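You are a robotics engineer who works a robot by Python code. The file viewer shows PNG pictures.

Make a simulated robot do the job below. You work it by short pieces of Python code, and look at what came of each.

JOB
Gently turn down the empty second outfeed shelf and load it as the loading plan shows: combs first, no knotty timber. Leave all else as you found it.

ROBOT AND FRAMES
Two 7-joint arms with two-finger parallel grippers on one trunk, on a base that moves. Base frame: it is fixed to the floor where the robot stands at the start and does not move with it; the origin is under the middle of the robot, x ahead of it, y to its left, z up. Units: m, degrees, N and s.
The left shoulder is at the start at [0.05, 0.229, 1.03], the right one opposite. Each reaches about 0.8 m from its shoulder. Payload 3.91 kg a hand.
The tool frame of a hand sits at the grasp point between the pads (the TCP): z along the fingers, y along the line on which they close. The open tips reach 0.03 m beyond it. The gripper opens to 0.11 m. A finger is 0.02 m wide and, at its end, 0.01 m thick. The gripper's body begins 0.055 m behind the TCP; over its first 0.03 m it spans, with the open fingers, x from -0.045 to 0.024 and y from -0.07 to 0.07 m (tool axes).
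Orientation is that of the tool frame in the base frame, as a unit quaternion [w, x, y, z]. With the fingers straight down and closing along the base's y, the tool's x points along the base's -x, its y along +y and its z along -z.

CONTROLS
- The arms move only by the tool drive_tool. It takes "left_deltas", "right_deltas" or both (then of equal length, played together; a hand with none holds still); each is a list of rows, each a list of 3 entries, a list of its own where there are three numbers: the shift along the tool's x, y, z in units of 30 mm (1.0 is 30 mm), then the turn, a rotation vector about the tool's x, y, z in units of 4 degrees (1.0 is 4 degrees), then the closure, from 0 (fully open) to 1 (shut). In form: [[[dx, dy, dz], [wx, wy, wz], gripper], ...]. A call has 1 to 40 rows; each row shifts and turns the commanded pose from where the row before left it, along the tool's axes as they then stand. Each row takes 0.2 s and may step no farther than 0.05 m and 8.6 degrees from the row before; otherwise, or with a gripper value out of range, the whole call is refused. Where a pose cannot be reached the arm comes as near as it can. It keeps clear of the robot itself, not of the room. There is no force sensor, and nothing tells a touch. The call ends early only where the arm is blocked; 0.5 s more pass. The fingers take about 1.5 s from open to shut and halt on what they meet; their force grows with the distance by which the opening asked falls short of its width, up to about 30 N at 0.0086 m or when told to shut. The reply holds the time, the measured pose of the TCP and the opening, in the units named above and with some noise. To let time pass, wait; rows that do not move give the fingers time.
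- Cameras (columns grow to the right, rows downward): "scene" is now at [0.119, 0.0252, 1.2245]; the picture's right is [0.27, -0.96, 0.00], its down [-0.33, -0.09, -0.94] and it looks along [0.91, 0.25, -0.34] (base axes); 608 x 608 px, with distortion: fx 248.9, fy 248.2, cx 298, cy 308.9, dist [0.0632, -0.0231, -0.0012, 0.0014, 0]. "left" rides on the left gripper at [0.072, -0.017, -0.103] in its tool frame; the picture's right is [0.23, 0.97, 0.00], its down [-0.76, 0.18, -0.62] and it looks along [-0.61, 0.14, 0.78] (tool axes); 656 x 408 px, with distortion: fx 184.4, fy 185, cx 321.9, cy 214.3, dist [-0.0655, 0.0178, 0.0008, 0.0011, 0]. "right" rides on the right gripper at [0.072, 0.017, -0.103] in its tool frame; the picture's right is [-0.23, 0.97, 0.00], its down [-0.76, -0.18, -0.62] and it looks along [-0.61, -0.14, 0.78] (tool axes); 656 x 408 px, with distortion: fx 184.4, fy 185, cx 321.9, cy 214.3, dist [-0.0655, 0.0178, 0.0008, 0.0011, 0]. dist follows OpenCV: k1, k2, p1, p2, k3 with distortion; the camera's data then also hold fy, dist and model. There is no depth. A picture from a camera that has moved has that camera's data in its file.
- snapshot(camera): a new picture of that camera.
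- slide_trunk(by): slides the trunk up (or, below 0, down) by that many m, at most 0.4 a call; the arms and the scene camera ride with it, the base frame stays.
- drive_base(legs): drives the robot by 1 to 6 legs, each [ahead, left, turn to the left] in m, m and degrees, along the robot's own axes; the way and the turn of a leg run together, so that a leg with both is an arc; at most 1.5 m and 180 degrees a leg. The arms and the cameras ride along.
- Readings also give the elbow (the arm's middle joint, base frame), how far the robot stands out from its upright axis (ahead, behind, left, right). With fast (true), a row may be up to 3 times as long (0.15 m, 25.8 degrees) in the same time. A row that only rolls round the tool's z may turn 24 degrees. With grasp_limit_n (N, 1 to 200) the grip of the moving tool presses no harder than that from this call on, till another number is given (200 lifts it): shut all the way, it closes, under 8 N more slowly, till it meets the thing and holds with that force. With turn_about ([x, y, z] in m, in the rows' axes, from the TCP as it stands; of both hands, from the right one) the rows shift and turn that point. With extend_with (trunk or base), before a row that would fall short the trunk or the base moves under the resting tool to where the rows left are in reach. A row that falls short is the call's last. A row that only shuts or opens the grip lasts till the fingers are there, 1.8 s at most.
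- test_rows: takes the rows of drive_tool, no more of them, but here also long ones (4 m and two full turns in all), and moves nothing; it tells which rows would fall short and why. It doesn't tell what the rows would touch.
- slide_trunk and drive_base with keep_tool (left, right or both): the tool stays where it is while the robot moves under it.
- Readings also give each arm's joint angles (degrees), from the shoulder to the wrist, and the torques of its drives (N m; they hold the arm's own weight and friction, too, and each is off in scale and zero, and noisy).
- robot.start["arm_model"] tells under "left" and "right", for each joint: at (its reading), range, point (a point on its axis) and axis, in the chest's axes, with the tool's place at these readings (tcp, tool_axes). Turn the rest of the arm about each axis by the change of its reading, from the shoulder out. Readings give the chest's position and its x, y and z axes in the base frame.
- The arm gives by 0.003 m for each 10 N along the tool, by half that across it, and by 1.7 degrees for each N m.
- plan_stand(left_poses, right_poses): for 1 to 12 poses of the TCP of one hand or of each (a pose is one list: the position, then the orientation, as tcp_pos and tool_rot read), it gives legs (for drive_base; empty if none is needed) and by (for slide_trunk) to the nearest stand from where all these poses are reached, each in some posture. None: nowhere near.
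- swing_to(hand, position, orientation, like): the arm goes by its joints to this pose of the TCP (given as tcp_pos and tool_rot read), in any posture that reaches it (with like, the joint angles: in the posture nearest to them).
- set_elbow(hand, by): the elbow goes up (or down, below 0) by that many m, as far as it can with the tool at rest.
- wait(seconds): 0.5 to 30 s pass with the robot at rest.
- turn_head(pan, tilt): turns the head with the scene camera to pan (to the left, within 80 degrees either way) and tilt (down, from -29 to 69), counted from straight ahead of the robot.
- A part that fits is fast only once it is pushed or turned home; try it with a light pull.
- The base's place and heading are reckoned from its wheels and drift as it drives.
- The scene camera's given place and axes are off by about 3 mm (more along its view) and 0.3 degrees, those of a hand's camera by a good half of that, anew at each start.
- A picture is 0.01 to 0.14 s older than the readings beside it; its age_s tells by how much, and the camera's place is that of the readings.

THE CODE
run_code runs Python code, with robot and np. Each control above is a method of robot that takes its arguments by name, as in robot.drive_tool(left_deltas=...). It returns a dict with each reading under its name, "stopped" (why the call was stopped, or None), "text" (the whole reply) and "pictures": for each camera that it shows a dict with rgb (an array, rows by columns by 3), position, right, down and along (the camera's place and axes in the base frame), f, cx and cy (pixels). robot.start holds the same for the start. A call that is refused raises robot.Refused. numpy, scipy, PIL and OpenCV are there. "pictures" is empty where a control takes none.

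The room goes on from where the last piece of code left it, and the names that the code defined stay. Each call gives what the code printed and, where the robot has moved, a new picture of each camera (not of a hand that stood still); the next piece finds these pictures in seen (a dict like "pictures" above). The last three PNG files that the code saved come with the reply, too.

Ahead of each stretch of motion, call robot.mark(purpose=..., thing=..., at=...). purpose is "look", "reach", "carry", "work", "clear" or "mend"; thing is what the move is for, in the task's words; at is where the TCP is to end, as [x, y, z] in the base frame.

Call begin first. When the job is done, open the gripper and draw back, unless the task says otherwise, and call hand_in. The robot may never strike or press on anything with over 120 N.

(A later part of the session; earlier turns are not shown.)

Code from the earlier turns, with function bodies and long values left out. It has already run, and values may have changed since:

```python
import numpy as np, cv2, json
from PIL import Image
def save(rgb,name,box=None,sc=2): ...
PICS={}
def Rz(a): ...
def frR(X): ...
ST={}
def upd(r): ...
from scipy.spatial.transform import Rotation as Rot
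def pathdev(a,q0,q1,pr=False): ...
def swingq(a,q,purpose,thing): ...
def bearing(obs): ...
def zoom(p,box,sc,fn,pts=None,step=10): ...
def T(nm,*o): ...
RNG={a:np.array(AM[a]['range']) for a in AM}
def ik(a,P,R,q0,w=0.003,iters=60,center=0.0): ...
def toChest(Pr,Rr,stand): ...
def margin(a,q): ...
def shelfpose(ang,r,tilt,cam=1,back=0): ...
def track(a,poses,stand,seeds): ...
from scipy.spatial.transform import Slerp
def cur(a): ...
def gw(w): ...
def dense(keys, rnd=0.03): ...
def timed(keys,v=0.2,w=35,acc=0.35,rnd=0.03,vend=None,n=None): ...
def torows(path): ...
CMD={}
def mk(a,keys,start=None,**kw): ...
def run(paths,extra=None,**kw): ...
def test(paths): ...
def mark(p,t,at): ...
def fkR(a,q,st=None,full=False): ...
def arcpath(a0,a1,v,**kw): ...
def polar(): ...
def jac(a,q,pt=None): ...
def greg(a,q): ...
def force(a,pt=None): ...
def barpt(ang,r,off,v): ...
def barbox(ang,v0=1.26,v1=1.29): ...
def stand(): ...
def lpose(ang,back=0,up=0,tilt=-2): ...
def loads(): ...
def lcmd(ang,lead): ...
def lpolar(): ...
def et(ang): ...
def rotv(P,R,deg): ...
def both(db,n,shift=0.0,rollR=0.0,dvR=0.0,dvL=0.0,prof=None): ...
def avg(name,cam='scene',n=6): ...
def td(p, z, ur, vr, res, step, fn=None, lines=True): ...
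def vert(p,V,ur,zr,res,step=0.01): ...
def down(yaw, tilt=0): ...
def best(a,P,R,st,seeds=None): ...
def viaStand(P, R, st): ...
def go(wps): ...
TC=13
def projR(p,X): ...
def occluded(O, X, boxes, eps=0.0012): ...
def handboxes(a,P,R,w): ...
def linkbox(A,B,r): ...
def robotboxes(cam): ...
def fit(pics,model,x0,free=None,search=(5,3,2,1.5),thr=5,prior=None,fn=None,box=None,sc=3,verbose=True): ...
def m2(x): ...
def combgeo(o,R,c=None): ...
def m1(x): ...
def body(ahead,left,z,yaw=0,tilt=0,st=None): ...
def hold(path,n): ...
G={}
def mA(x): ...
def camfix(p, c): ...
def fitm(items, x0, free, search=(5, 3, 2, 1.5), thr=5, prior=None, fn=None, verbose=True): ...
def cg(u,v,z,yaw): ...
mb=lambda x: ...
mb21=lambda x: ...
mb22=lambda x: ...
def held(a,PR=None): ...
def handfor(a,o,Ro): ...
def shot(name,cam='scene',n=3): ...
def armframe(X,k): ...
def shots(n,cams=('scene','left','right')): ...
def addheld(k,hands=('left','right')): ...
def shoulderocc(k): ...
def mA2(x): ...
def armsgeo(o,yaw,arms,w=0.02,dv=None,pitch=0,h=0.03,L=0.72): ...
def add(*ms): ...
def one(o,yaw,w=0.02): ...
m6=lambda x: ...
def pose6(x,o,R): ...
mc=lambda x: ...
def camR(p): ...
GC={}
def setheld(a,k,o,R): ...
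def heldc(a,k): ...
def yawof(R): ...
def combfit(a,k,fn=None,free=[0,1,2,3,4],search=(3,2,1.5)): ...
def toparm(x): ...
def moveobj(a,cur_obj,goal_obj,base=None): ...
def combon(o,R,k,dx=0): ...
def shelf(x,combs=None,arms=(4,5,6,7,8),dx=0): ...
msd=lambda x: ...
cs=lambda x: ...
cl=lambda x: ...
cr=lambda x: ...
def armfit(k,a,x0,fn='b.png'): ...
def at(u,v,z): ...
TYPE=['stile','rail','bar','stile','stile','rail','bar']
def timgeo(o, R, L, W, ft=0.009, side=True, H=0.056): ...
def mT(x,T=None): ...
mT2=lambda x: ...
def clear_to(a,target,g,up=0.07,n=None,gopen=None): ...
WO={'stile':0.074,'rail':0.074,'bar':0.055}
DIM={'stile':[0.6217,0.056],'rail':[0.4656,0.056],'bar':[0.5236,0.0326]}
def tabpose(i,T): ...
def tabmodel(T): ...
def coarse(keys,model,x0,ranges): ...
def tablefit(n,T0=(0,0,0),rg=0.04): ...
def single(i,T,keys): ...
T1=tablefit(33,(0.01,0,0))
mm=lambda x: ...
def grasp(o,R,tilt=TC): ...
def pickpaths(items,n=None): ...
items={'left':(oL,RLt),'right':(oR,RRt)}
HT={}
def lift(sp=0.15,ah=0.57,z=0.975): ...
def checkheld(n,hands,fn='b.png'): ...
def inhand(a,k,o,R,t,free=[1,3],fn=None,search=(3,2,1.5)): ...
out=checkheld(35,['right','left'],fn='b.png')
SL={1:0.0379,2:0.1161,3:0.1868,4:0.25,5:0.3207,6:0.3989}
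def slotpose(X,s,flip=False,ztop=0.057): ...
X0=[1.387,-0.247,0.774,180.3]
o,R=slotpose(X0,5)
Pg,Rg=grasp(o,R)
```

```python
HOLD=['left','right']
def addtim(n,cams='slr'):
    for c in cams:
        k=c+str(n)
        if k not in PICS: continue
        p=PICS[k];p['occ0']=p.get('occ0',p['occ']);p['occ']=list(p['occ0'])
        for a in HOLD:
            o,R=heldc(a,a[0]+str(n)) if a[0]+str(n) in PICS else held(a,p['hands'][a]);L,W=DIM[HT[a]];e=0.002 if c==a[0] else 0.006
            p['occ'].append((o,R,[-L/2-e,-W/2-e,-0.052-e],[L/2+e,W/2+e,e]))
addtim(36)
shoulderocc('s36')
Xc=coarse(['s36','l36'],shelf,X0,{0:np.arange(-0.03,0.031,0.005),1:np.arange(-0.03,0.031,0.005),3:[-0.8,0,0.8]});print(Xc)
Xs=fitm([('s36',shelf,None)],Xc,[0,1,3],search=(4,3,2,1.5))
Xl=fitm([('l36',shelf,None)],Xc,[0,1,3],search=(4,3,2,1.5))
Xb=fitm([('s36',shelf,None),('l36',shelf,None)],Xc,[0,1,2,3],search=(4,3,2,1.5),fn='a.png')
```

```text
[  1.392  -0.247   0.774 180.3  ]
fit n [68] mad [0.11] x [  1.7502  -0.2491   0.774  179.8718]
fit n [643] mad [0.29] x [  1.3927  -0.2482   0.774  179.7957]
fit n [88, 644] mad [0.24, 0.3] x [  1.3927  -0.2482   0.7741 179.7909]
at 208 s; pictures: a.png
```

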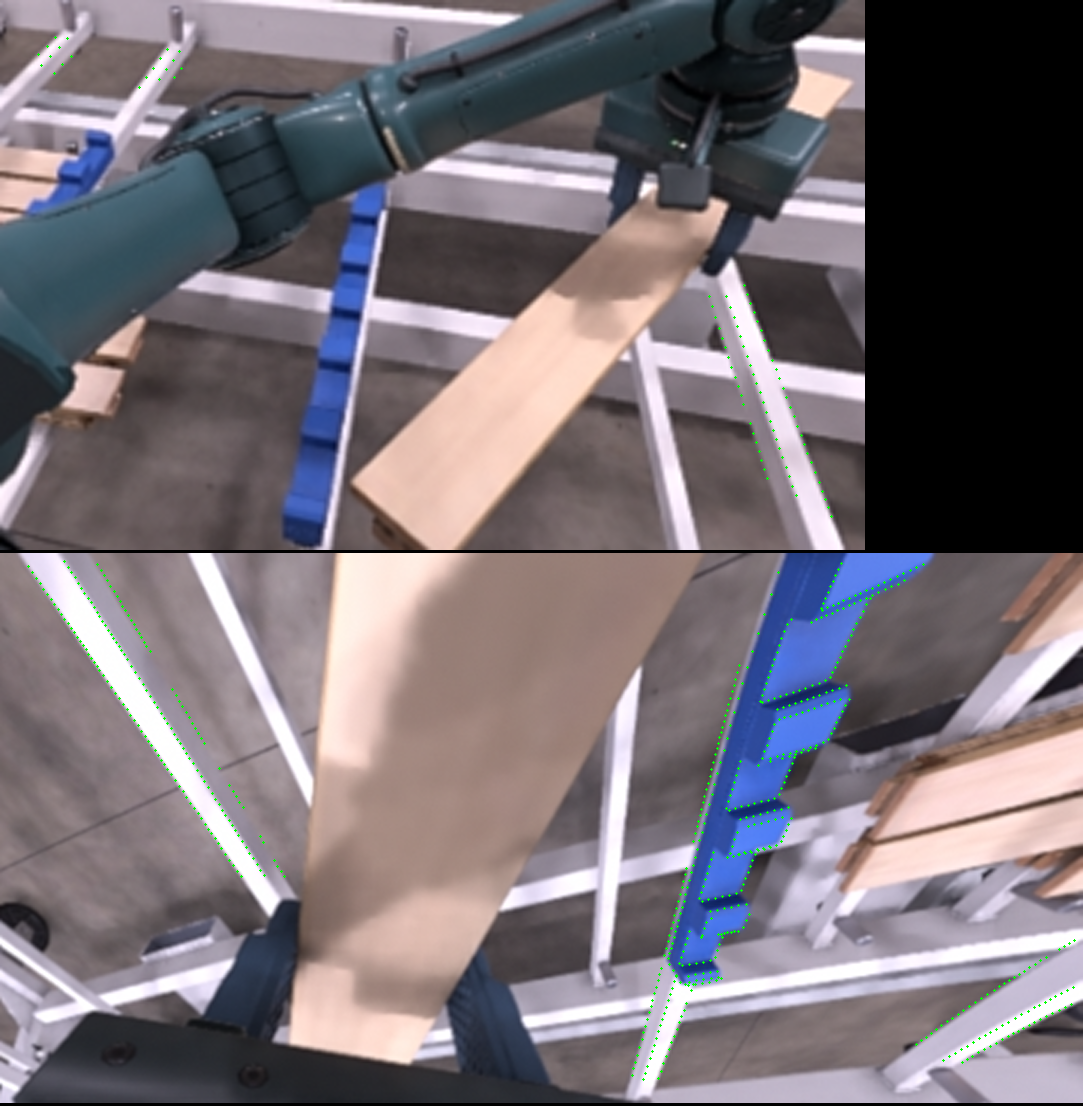

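```python
XS=Xb.copy()
def goalpose(a,n,X,s,flip,dz=0,off=0):
    c=heldc(a,a[0]+str(n));o,R=slotpose(X,s,flip);o=o+Rz(np.radians(X[3]))@[off,0,0]
    return moveobj(a,c,(o+[0,0,dz],R),base=CMDW(a))
def CMDW(a): return cur(a)
def clearance(a,path,st=None):
    st=st or stand();q=ST[a+'_joint angles'];L,W=DIM[HT[a]];out=[]
    for P,R,g in path:
        q,e=ik(a,*toChest(P,R,st),q,center=0.0);pts=fkR(a,q,st,True)[2]
        o,Ro=held(a,(P,R));A=np.concatenate([np.linspace(pts[1],pts[3],15),np.linspace(pts[3],pts[5],15)]);l=(A-o)@Ro
        d=np.linalg.norm(np.maximum(np.maximum(np.array([-L/2,-W/2,-0.05])-l,l-np.array([L/2,W/2,0])),0),axis=1).min();out.append(d)
    print('axis-to-timber',np.round(out,3),'q end',np.round(q),'err',round(e,4))
Ph,Rh=goalpose('left',36,XS,5,False,dz=0.085);print(Ph,yawof(held('left',(Ph,Rh))[1]))
P0,R0=cur('left')
path=mk('left',[(P0+(Ph-P0)*[0.25,0.25,0.8],Slerp([0,1],Rot.from_matrix([R0,Rh]))(0.25).as_matrix()),(Ph,Rh)],v=0.2,w=30,acc=0.25,rnd=0.06)
print(len(path));clearance('left',path)
r=test({'left':path})
```

```text
[ 1.0737 -0.4231  0.9252] 89.69068610034027
15
axis-to-timber [0.144 0.141 0.136 0.121 0.104 0.093 0.099 0.11  0.141 0.166 0.178 0.184 0.186 0.188 0.188] q end [ 52.  63. -32.  56.  76. -96. -73.] err 0.0
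every row is in reach
at 208 s; pictures: scene
```

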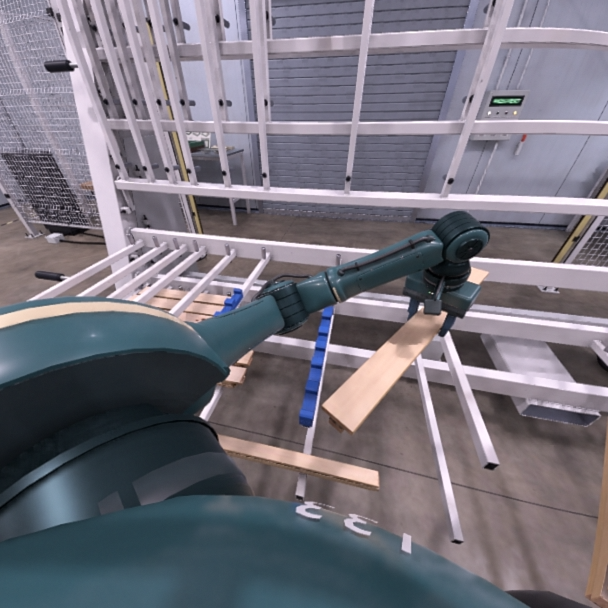

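```python
mark('carry','first stile to its slot in the combs',Ph-[0,0,0.085])
r=run({'left':path})
shots(37)
addtim(37)
Xl=fitm([('l37',shelf,None)],XS,[0,1,3],search=(4,3,2,1.5))
Xs=fitm([('s37',shelf,None)],XS,[0,1,3],search=(4,3,2,1.5))
Xb=fitm([('s37',shelf,None),('l37',shelf,None)],XS,[0,1,2,3],search=(4,3,2,1.5),fn='a.png')
o,R=heldc('left','l37');print(o,yawof(R),R[2])
print(slotpose(Xl,5)[0])
```

```text
left rows 14 err mm [ 0.8 -2.  -0.5] deg [ 0.2 -0.   0.3]
t 212.2 stopped None | base R [ 1.7857 -0.2004] 147.3 | chest z 1.1504 out [0.601, 0.295, 0.668, 0.413]
  left R [ 1.0745 -0.4251  0.9247] w 0.0558 q [52.7, 64.0, -33.9, 56.6, 77.6, -94.9, -73.0] elb [ 1.368  -0.5304  1.0731]
  right R [1.3865 0.2308 0.9755] w 0.0328 q [67.6, 23.8, -52.3, 83.0, 54.1, -104.4, 43.8] elb [1.6971 0.259  1.0492]
fit n [245] mad [0.24] x [  1.3932  -0.2501   0.7741 179.6492]
fit n [465] mad [0.23] x [  1.3927  -0.2484   0.7741 179.9902]
fit n [463, 247] mad [0.24, 0.41] x [  1.393   -0.2489   0.7741 179.8786]
[ 1.0737 -0.4221  0.9157] 89.89678366927687 [-0.0002 -0.0005  1.    ]
[ 1.0714 -0.4208  0.8311]
at 212 s; pictures: scene, left, a.png
```

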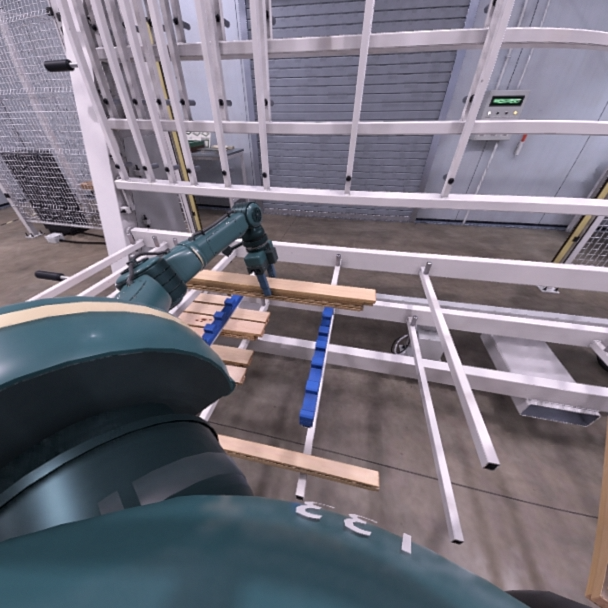

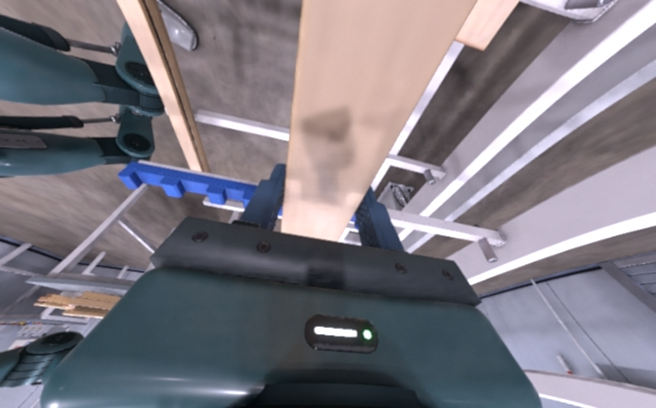

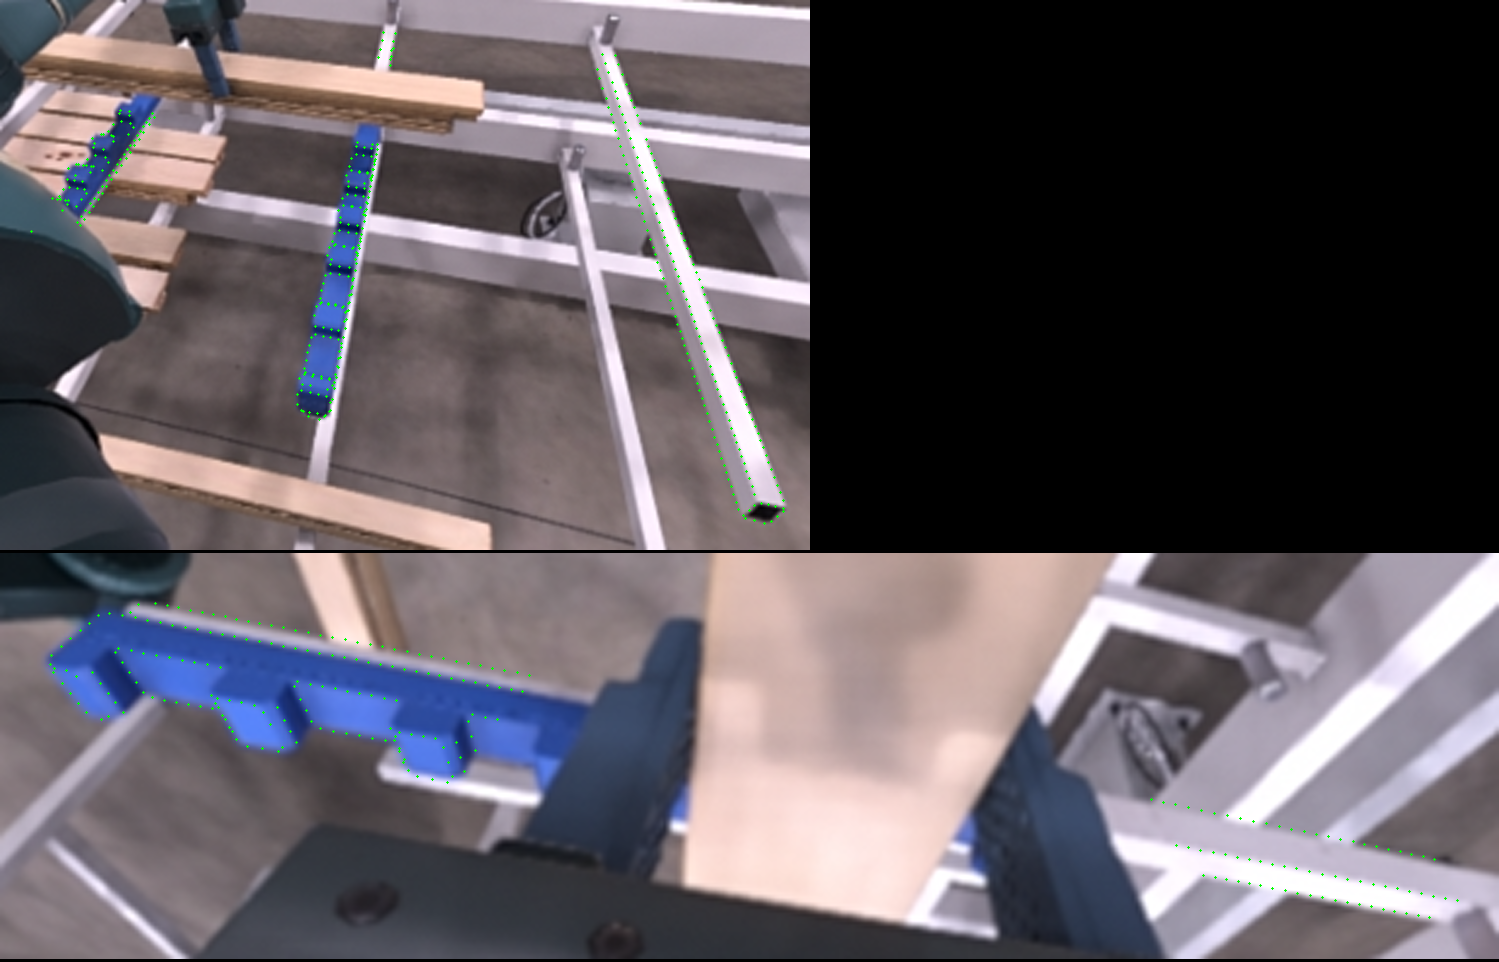

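```python
def scenecheck(a,n,free=[0,2,4],fn='b.png'):
    o,R=heldc(a,a[0]+str(n));m=lambda x:timgeo(*pose6(x,o,R),*DIM[HT[a]])
    PICS['ts']=dict(PICS['s%d'%n]);PICS['ts']['occ']=PICS['s%d'%n].get('occ0',PICS['s%d'%n]['occ'])
    z=fitm([('ts',m,None)],[0]*6,free,search=(3,2,1.5),fn=fn,verbose=False);print('scene: d mm',np.round(z[:3]*1000,1),'yaw pitch',np.round(z[3:5],2));return z
z=scenecheck('left',37)
z=scenecheck('left',37,[0,1,3],None)
z=scenecheck('left',36,[0,1,2,3,4],'c.png')
loads()
```

```text
scene: d mm [7.4 0.  2.8] yaw pitch [ 0.   -0.04]
scene: d mm [7.9 4.1 0. ] yaw pitch [0.12 0.  ]
scene: d mm [-3.1  1.1  1.1] yaw pitch [0.21 0.35]
   R [ 0.3 -0.5  3.6] 3.7  L [ 0.1 -0.1  6.1] 6.1 | tq [16.9, 0.14, 5.89, 3.3, -0.22, 0.26, -0.05] [13.4, 8.68, 6.51, 2.64, 0.47, 0.08, 0.01]
at 212 s; pictures: b.png, c.png
```

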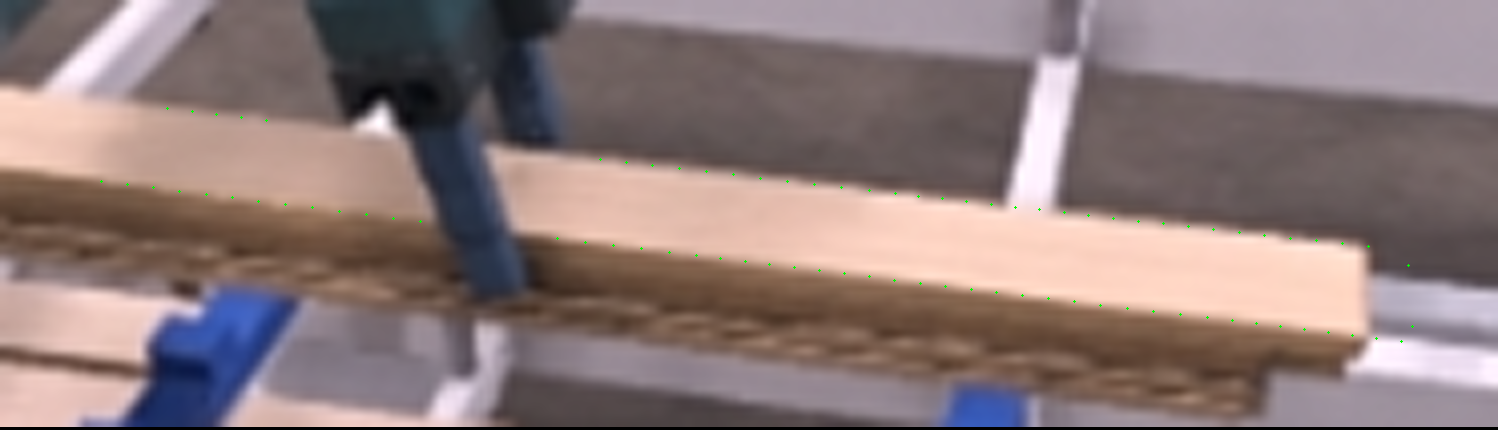

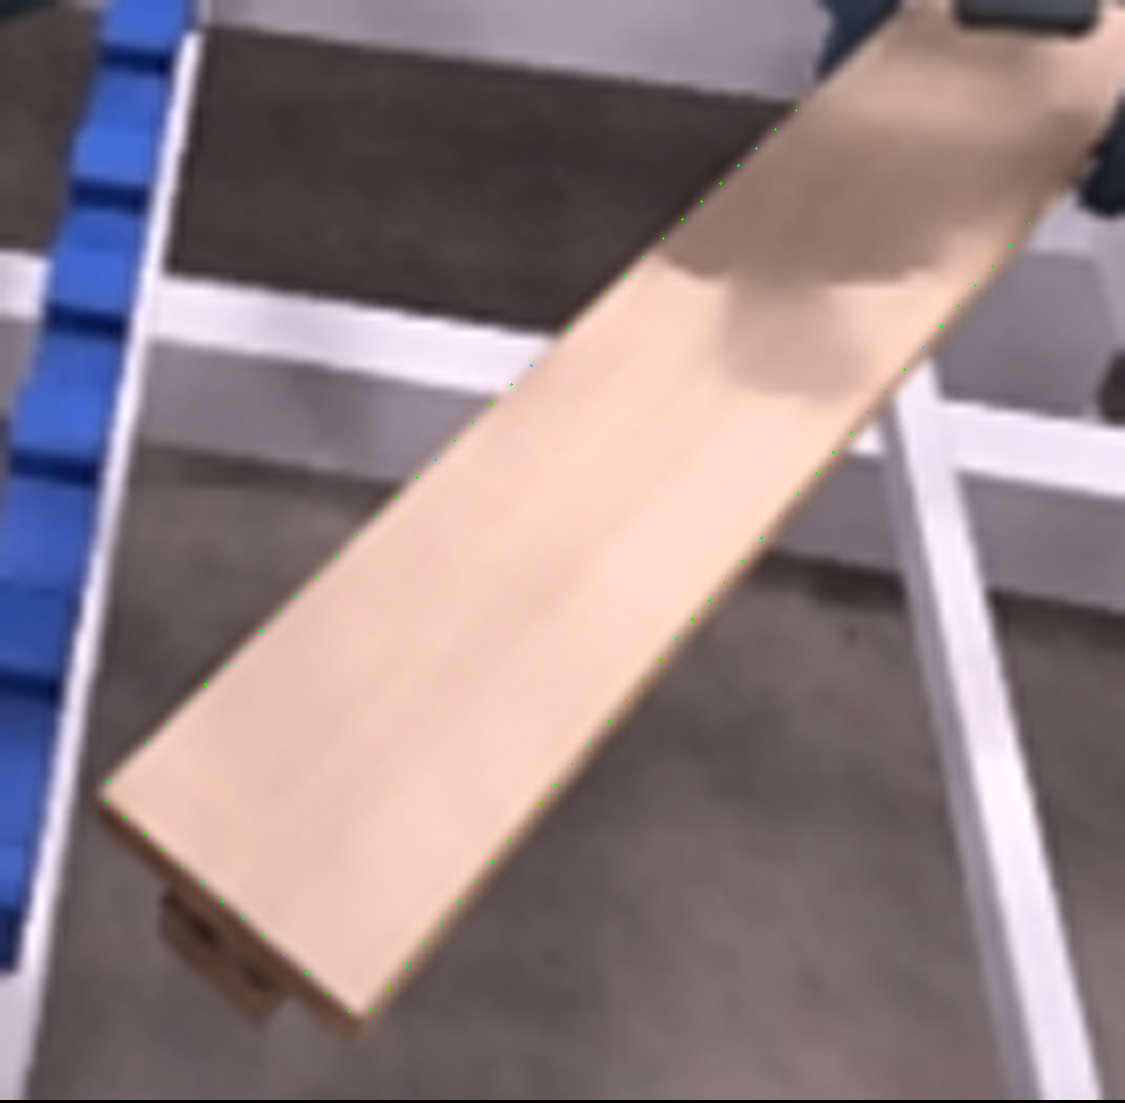

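```python
o,R=heldc('left','l37')
def L_(y,z,x0=-0.27,x1=0.27): return frR(np.array([o+R@[x,y,z] for x in np.linspace(x0,x1,8)]))
zoom('s37',(290,275,390,330),14,'a.png',pts=[L_(-0.028,0.0028,0.15,0.2),L_(-0.028,-0.009+0.0028,0.15,0.2),L_(-0.028,-0.025+0.0028,0.15,0.2),L_(-0.021,-0.05+0.0028,0.15,0.2)])
save(PICS['r37']['rgb'],'b.png',sc=2.2)
print([k for k in PICS])
```

```text
['s0', 'l0', 'r0', 's1', 's2', 's3', 'l3', 'r3', 's4', 's5', 'l5', 'r5', 's6', 'l6', 'r6', 's7', 's8', 'l8', 'r8', 's9', 'r9', 's10', 'r10', 's11', 'r11', 's12', 's13', 'l13', 's14', 'l14', 'r14', 's15', 's16', 's17', 's18', 's19', 'l19', 'r19', 's20', 'l20', 'r20', 'l21', 's21', 'r22', 'l22', 's22', 'r23', 'l23', 's23', 's24', 'l24', 'r24', 'l24c', 's24c', 'tmp', 's25', 'l25', 's26', 'l26', 's27', 'l27', 'r27', 's28', 'l28', 'r28', 's29', 'l29', 'r29', 's30', 'r30', 's31', 'r31', 's32', 's33', 'l33', 'r33', 's34', 'l34', 'r34', 's35', 'l35', 'r35', 'ts', 'tl', 'tr', 's36', 'l36', 'r36', 's37', 'l37', 'r37']
at 212 s; pictures: a.png, b.png
```

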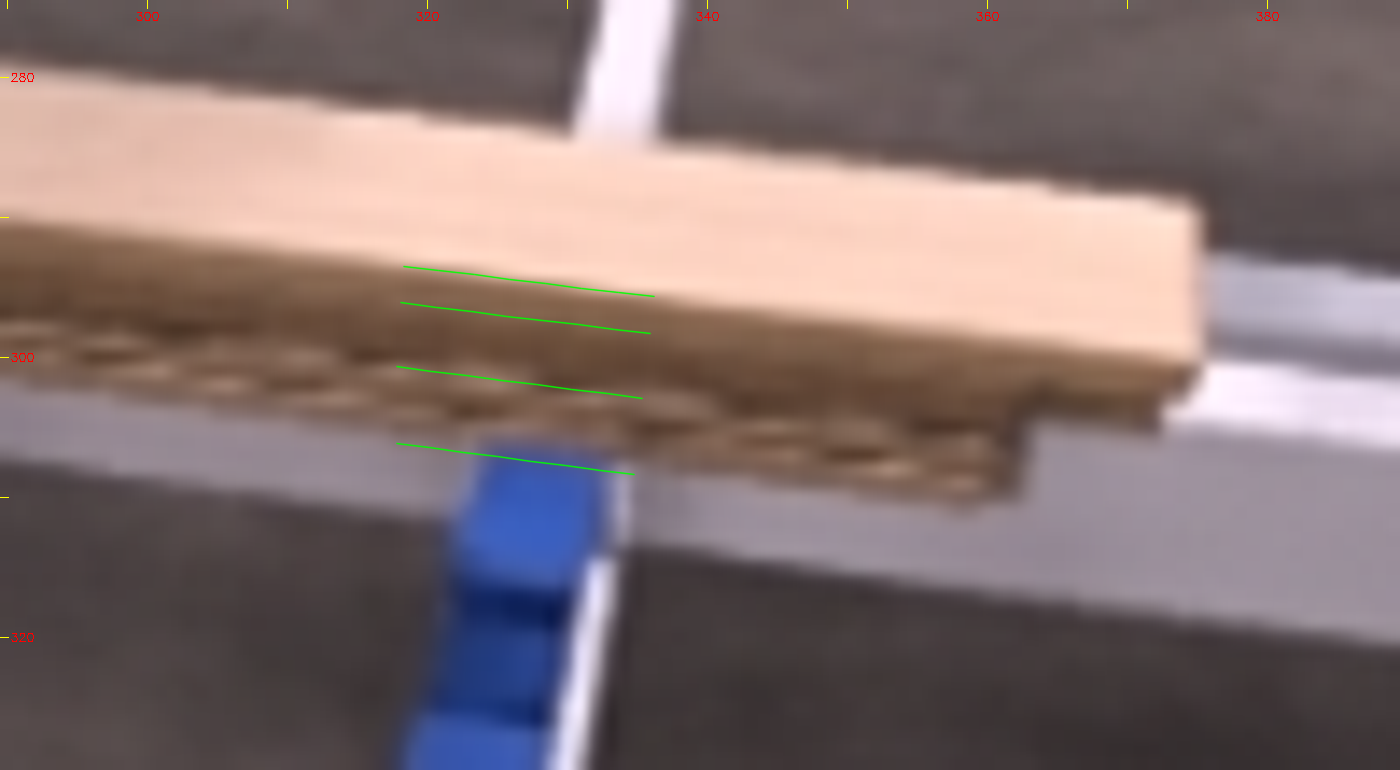

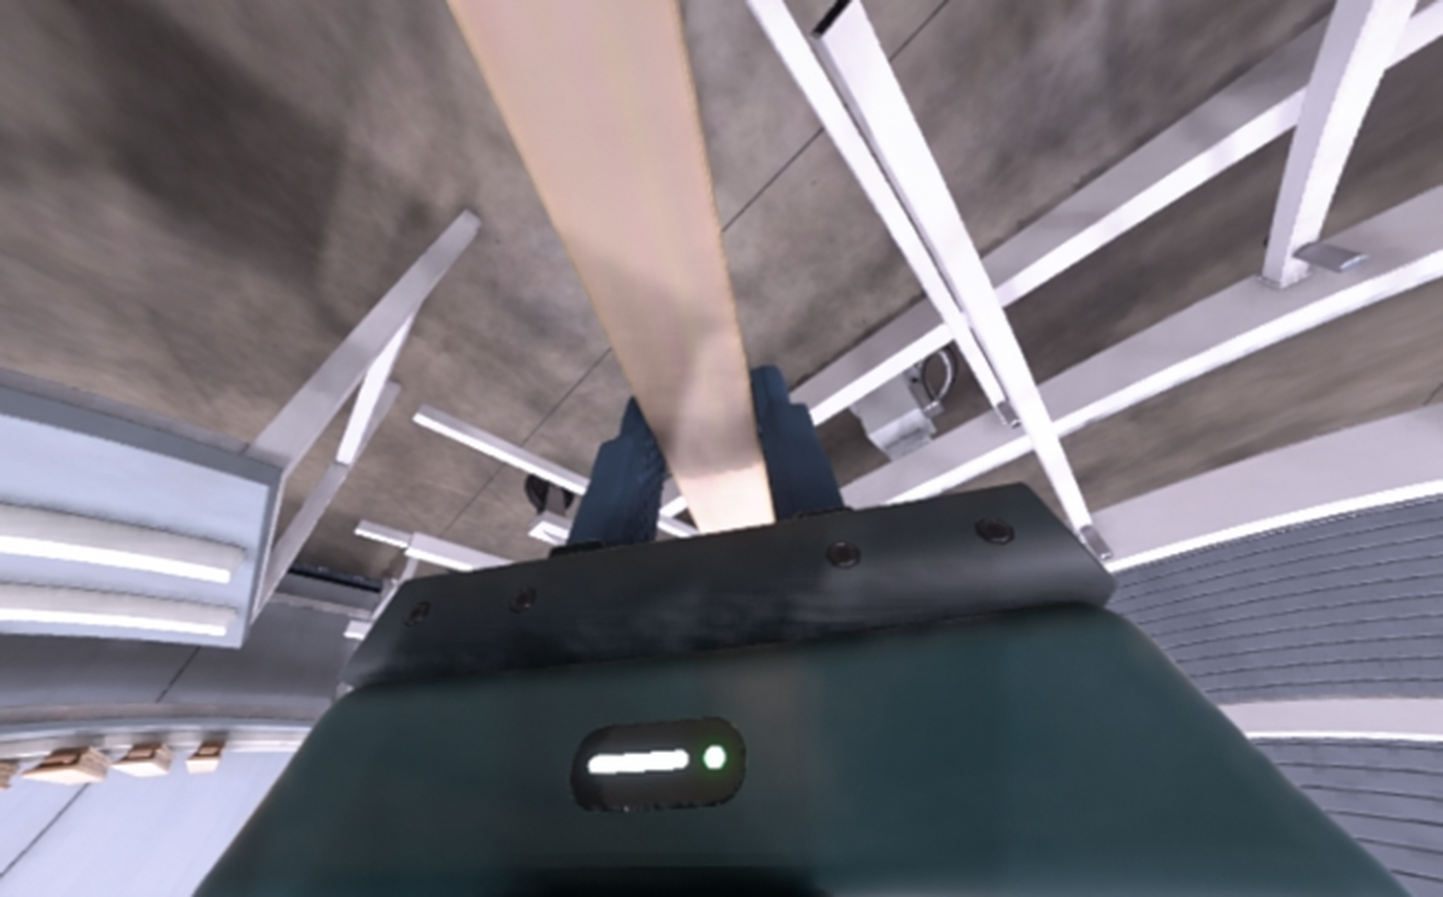

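```python
ims=[]
for k in('s35','s33'):
    p=PICS[k];row=[]
    for i in ([1,3,4] if k=='s35' else [0,1,2]):
        o,R=tabpose(i,T1);L,W=DIM[TYPE[i]];e=o+R@[-L/2,0,-0.025]
        uv=projR(p,[e])[0];b=(int(uv[0])-28,int(uv[1])-25,int(uv[0])+28,int(uv[1])+28)
        polys=[frR([o+R@[-L/2,-W/2,0],o+R@[-L/2,W/2,0]]),frR([o+R@[-L/2,0,0],o+R@[-L/2,0,-0.05]]),frR([o+R@[-L/2+0.03,0,-0.05],o+R@[-L/2,0,-0.05]])]
        zoom(p,b,9,'t.png',pts=polys);row.append(np.array(Image.open('t.png')))
    ims.append(np.hstack(row))
Image.fromarray(np.vstack(ims)).save('a.png')
import os;os.remove('t.png')
```

```text
at 212 s; pictures: a.png
```

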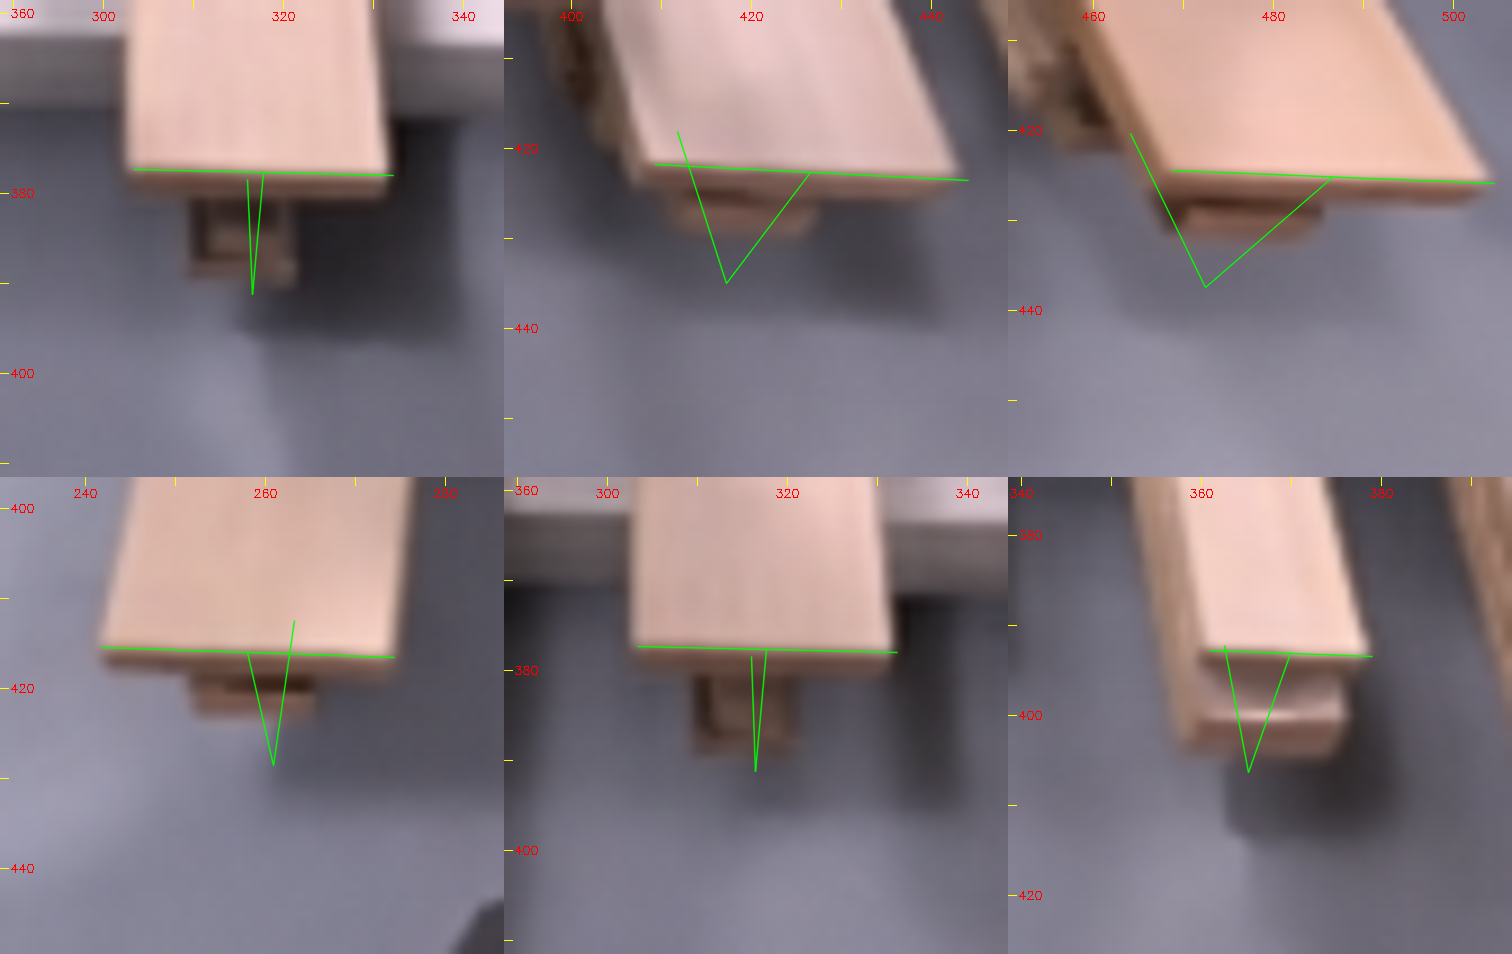

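```python
def shiftheld(a,d):
    GC[a]=(GC[a][0]+GC[a][1]@np.array(d),GC[a][1]);G[a]=(G[a][0]+G[a][1]@np.array(d),G[a][1])
shiftheld('left',[-0.004,0,0.001])
XS=np.array([1.3931,-0.249,0.7741,179.82])
def descend(a,n,X,s,flip,dz=0.0,off=0,nrows=None):
    c=heldc(a,a[0]+str(n));o,R=slotpose(X,s,flip);o=o+Rz(np.radians(X[3]))@[off,0,0]
    P1,R1=moveobj(a,c,(o+[0,0,dz],R),base=CMD[a]);P0,R0=CMD[a]
    print('move mm',np.round((P1-P0)*1000,1),'rot',np.round(np.degrees(Rot.from_matrix(R1@R0.T).as_rotvec()),2))
    return mk(a,[(P1+[0,0,0.035],R1),(P1,R1)],start=(P0,R0),v=0.08,acc=0.2,vend=0.03,rnd=0.01,n=nrows)
path=descend('left',37,XS,5,False);print(len(path),np.round([p[0][2] for p in path],4))
r=run({'left':path});loads()
shots(38,('scene','left'))
o,R=heldc('left','l38');print(o,yawof(R),R[2])
zoom('s38',(180,270,400,380),7,'a.png')
```

```text
move mm [ -1.9   5.4 -85.6] rot [ 0.01  0.03 -0.08]
10 [0.9252 0.9163 0.9018 0.8885 0.8766 0.866  0.8569 0.8494 0.8435 0.8396]
left rows 9 err mm [-0.4 -0.6  0.6] deg [ 0.3 -0.1  0.3]
t 214.4 stopped None | base R [ 1.7857 -0.2004] 147.3 | chest z 1.149 out [0.601, 0.295, 0.665, 0.413]
  left R [ 1.0714 -0.4182  0.8402] w 0.0558 q [47.0, 59.4, -36.4, 49.8, 78.0, -84.6, -77.3] elb [ 1.369  -0.5141  1.0445]
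  right R [1.3865 0.2308 0.9756] w 0.0328 q [67.6, 23.8, -52.3, 83.0, 54.2, -104.5, 43.8] elb [1.694  0.2581 1.0499]
   R [ 0.2 -0.4  3.4] 3.4  L [ 0.1 -0.1  7.1] 7.1 | tq [16.8, 0.0, 5.85, 3.18, -0.23, 0.25, -0.04] [14.28, 9.75, 6.2, 2.85, 0.47, 0.04, 0.11]
[ 1.07   -0.4208  0.8319] 89.91855864420367 [ 0.0024 -0.0011  1.    ]
at 214 s; pictures: scene, left, a.png
```

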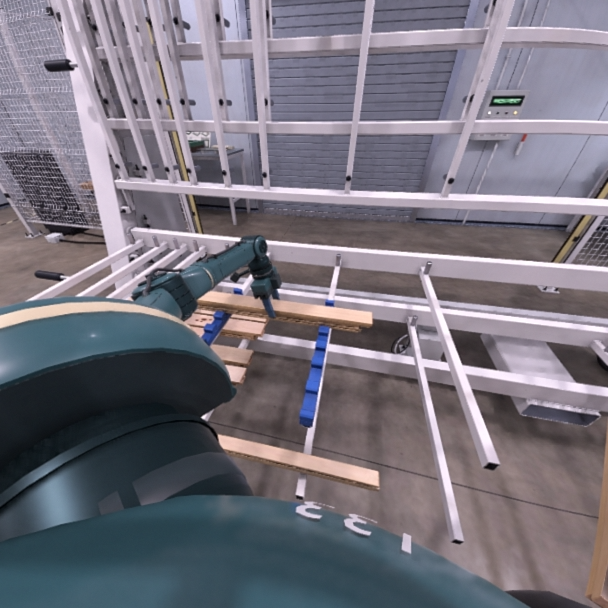

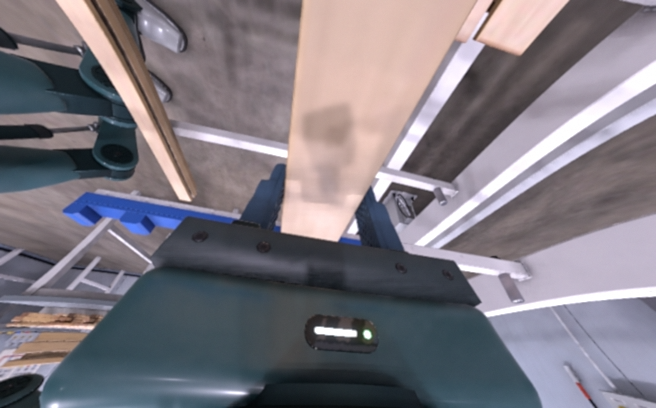

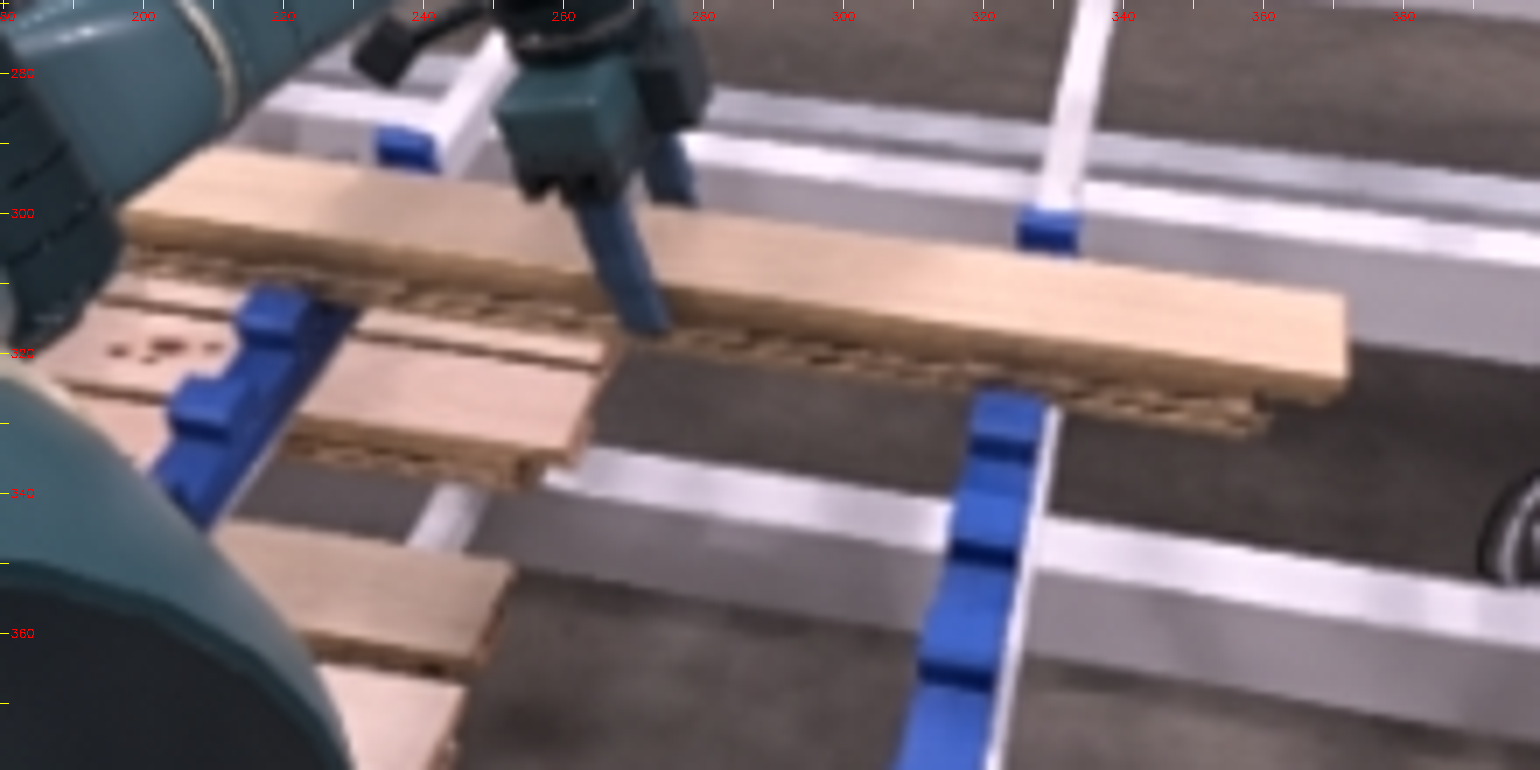

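```python
def nudge(a,d,n=2):
    P,R=CMD[a];return run({a:mk(a,[(P+np.array(d),R)],start=(P,R),v=0.02,n=n)})
r=nudge('left',[0.0007,0,-0.003]);loads()
```

```text
left rows 2 err mm [ 0.2 -0.3  3.2] deg [0.4 0.1 0.3]
t 215.1 stopped None | base R [ 1.7857 -0.2003] 147.3 | chest z 1.1491 out [0.6, 0.295, 0.664, 0.414]
  left R [ 1.0728 -0.4179  0.8398] w 0.0558 q [46.6, 59.5, -36.2, 50.2, 78.1, -84.3, -77.0] elb [ 1.3673 -0.5141  1.0445]
  right R [1.3868 0.2311 0.9756] w 0.0328 q [67.6, 23.8, -52.3, 83.0, 54.2, -104.4, 43.8] elb [1.694  0.2581 1.0499]
   R [ 0.2 -0.4  3.2] 3.2  L [ 1.4 -1.2  1.5] 2.3 | tq [16.63, 0.16, 5.8, 3.25, -0.22, 0.26, -0.06] [10.22, 9.77, 4.94, 2.24, 0.2, -0.2, 0.06]
at 215 s; pictures: scene
```

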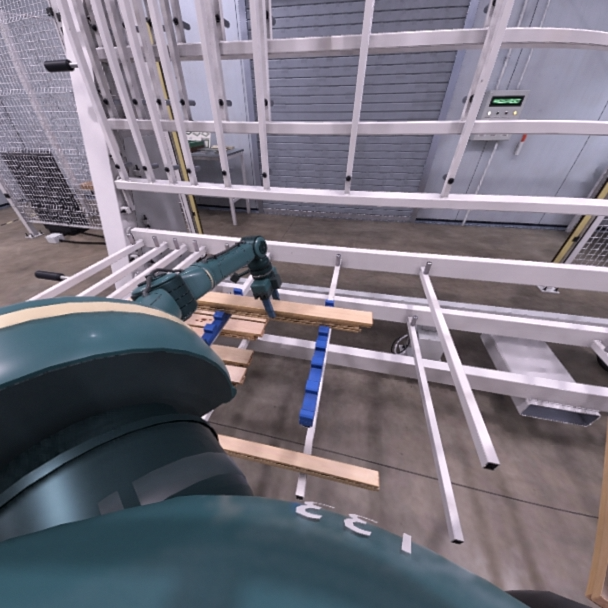

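```python
RST=(1.785,-0.21,222)
PLACED={}
tl=body(0.59,0.10,0.975,0,TC)
pl=clear_to('left',tl,gw(WO['stile']),up=0.06)
o,R=slotpose(XS,4,True);Pw,Rw=moveobj('right',held('right'),(o+[0,0,0.09],R));Pn,Rn=viaStand(Pw,Rw,RST)
pr=hold(mk('right',[(Pn,Rn)],v=0.12,w=20,acc=0.15),4)
print(len(pl),len(pr));clearance('right',pr[4:])
test({'left':pl,'right':pr})
mark('clear','first stile',tl[0])
r=run({'left':pl,'right':pr})
HOLD=['right']
shots(39)
addtim(39)
o,R=slotpose(XS,5)
m=lambda x:timgeo(*pose6(x,o,R),*DIM['stile'])
z=fitm([('s39',m,None),('l39',m,None)],[0]*6,[0,1,2,3],search=(3,2,1.5),fn='a.png')
```

```text
17 20
axis-to-timber [0.157 0.156 0.153 0.147 0.138 0.127 0.119 0.117 0.119 0.123 0.129 0.14  0.154 0.167 0.173 0.176] q end [ 66.  33. -49.  63.  65. -92. -28.] err 0.0
every row is in reach
left rows 19 err mm [ 1.9 -1.9  1.4] deg [-0.1  0.1  0.1]
right rows 19 err mm [0.8 0.7 1.2] deg [-0.1  0.1  0.2]
t 220.3 stopped None | base R [ 1.7857 -0.2004] 147.3 | chest z 1.1488 out [0.664, 0.295, 0.359, 0.458]
  left R [1.2371 0.0324 0.9764] w 0.0738 q [68.9, 13.3, -50.7, 73.1, 48.1, -104.3, 42.3] elb [ 1.3465 -0.2596  1.0493]
  right R [1.4165 0.3621 0.9306] w 0.0328 q [67.5, 33.5, -51.0, 62.6, 67.0, -91.2, -28.0] elb [1.7394 0.289  1.0569]
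fit n [5, 149] mad [0.26, 0.05] x [-0.0005  0.0029 -0.0008  0.0806  0.      0.    ]
at 220 s; pictures: scene, right, left, a.png
```

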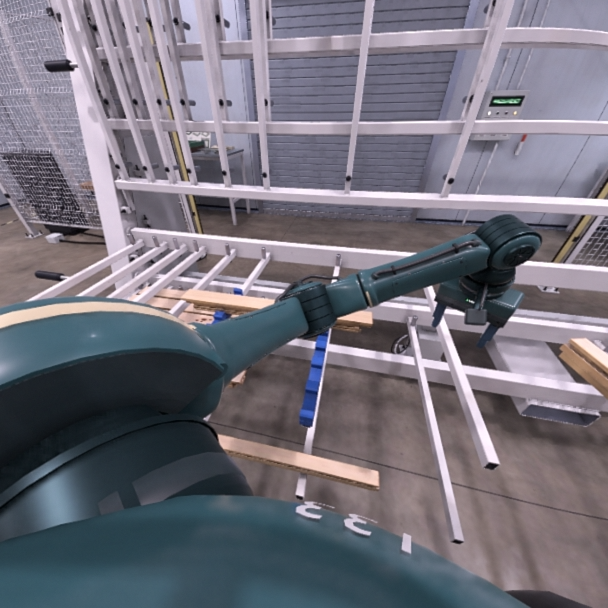

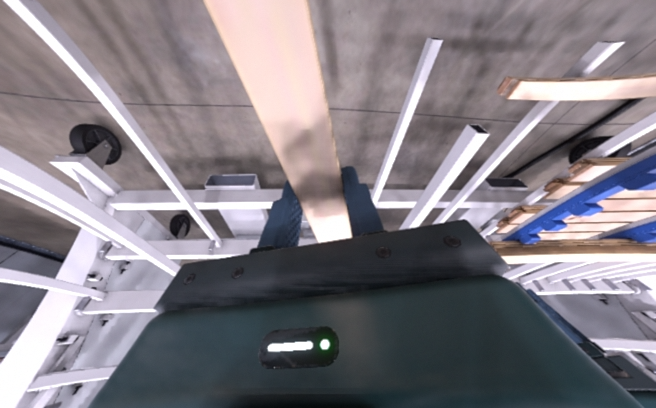

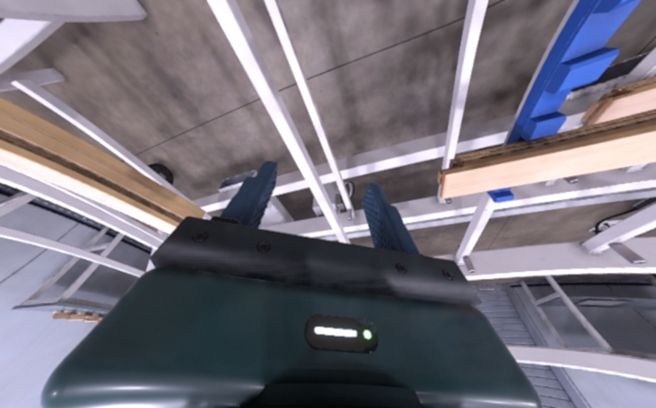

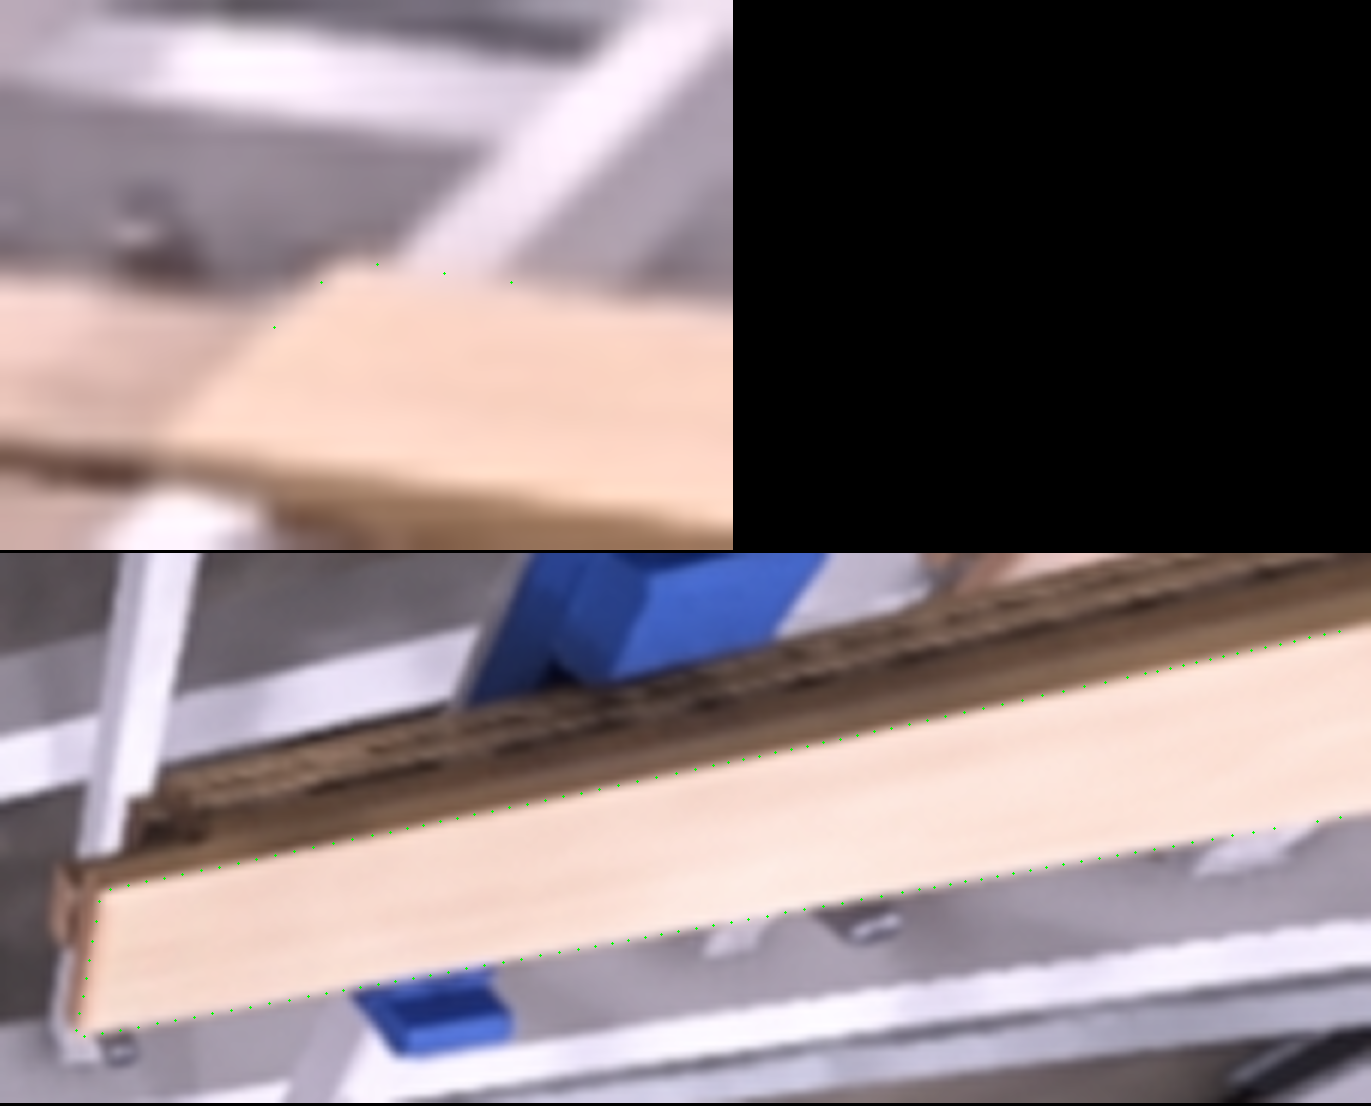

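```python
PLACED={5:'stile'}
def shelf2(x):
    ms=[shelf(x)]
    S,B=ms[0];B=list(B)
    for s,t in PLACED.items():
        o,R=slotpose(x,s);L,W=DIM[t];B.append((o,R,[-L/2-0.006,-W/2-0.004,-0.05],[L/2+0.006,W/2+0.004,0.003]))
    return S,B
mark('carry','first bar to its slot in the combs',Pw-[0,0,0.09])
upd(robot.turn_head(pan=-22,tilt=40))
r=go([RST])
shots(40);addtim(40)
X1=XS+[0,0,0,-0.9]
Xc=coarse(['s40','r40','l40'],shelf2,X1,{0:np.arange(-0.02,0.021,0.004),1:np.arange(-0.02,0.021,0.004),3:[-0.8,0,0.8]});print(Xc)
for c in 'slr': fitm([(c+'40',shelf2,None)],Xc,[0,1,3],search=(4,3,2,1.5))
Xb=fitm([(c+'40',shelf2,None) for c in 'slr'],Xc,[0,1,2,3],search=(4,3,2,1.5),fn='a.png')
o,R=heldc('right','r40');print(o,yawof(R),R[2]);print(slotpose(Xb,4)[0])
```

```text
t 225.7 stopped None | base R [ 1.7837 -0.2108] -138.2 | chest z 1.1506 out [0.663, 0.295, 0.359, 0.459]
  left R [ 1.4112 -0.6759  0.9756] w 0.0738 q [68.9, 13.3, -50.7, 73.1, 48.1, -104.3, 42.2] elb [ 1.7261 -0.6492  1.0517]
  right R [ 1.1449 -0.4148  0.9294] w 0.0328 q [67.3, 33.6, -51.0, 62.9, 67.0, -91.1, -27.9] elb [ 1.3055 -0.1229  1.0576]
[  1.3971  -0.245    0.7741 178.92  ]
fit n [486] mad [0.37] x [  1.3931  -0.2447   0.7741 179.1733]
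fit n [330] mad [0.22] x [  1.396   -0.2429   0.7741 179.2503]
fit n [264] mad [0.37] x [  1.3924  -0.2425   0.7741 179.4053]
fit n [502, 337, 261] mad [0.61, 0.31, 0.4] x [  1.3937  -0.2427   0.7733 179.4278]
[ 1.143  -0.4197  0.921 ] 269.789729815615 [0.0019 0.001  0.9999]
[ 1.142  -0.4129  0.8303]
at 226 s; pictures: scene, right, left, a.png
```

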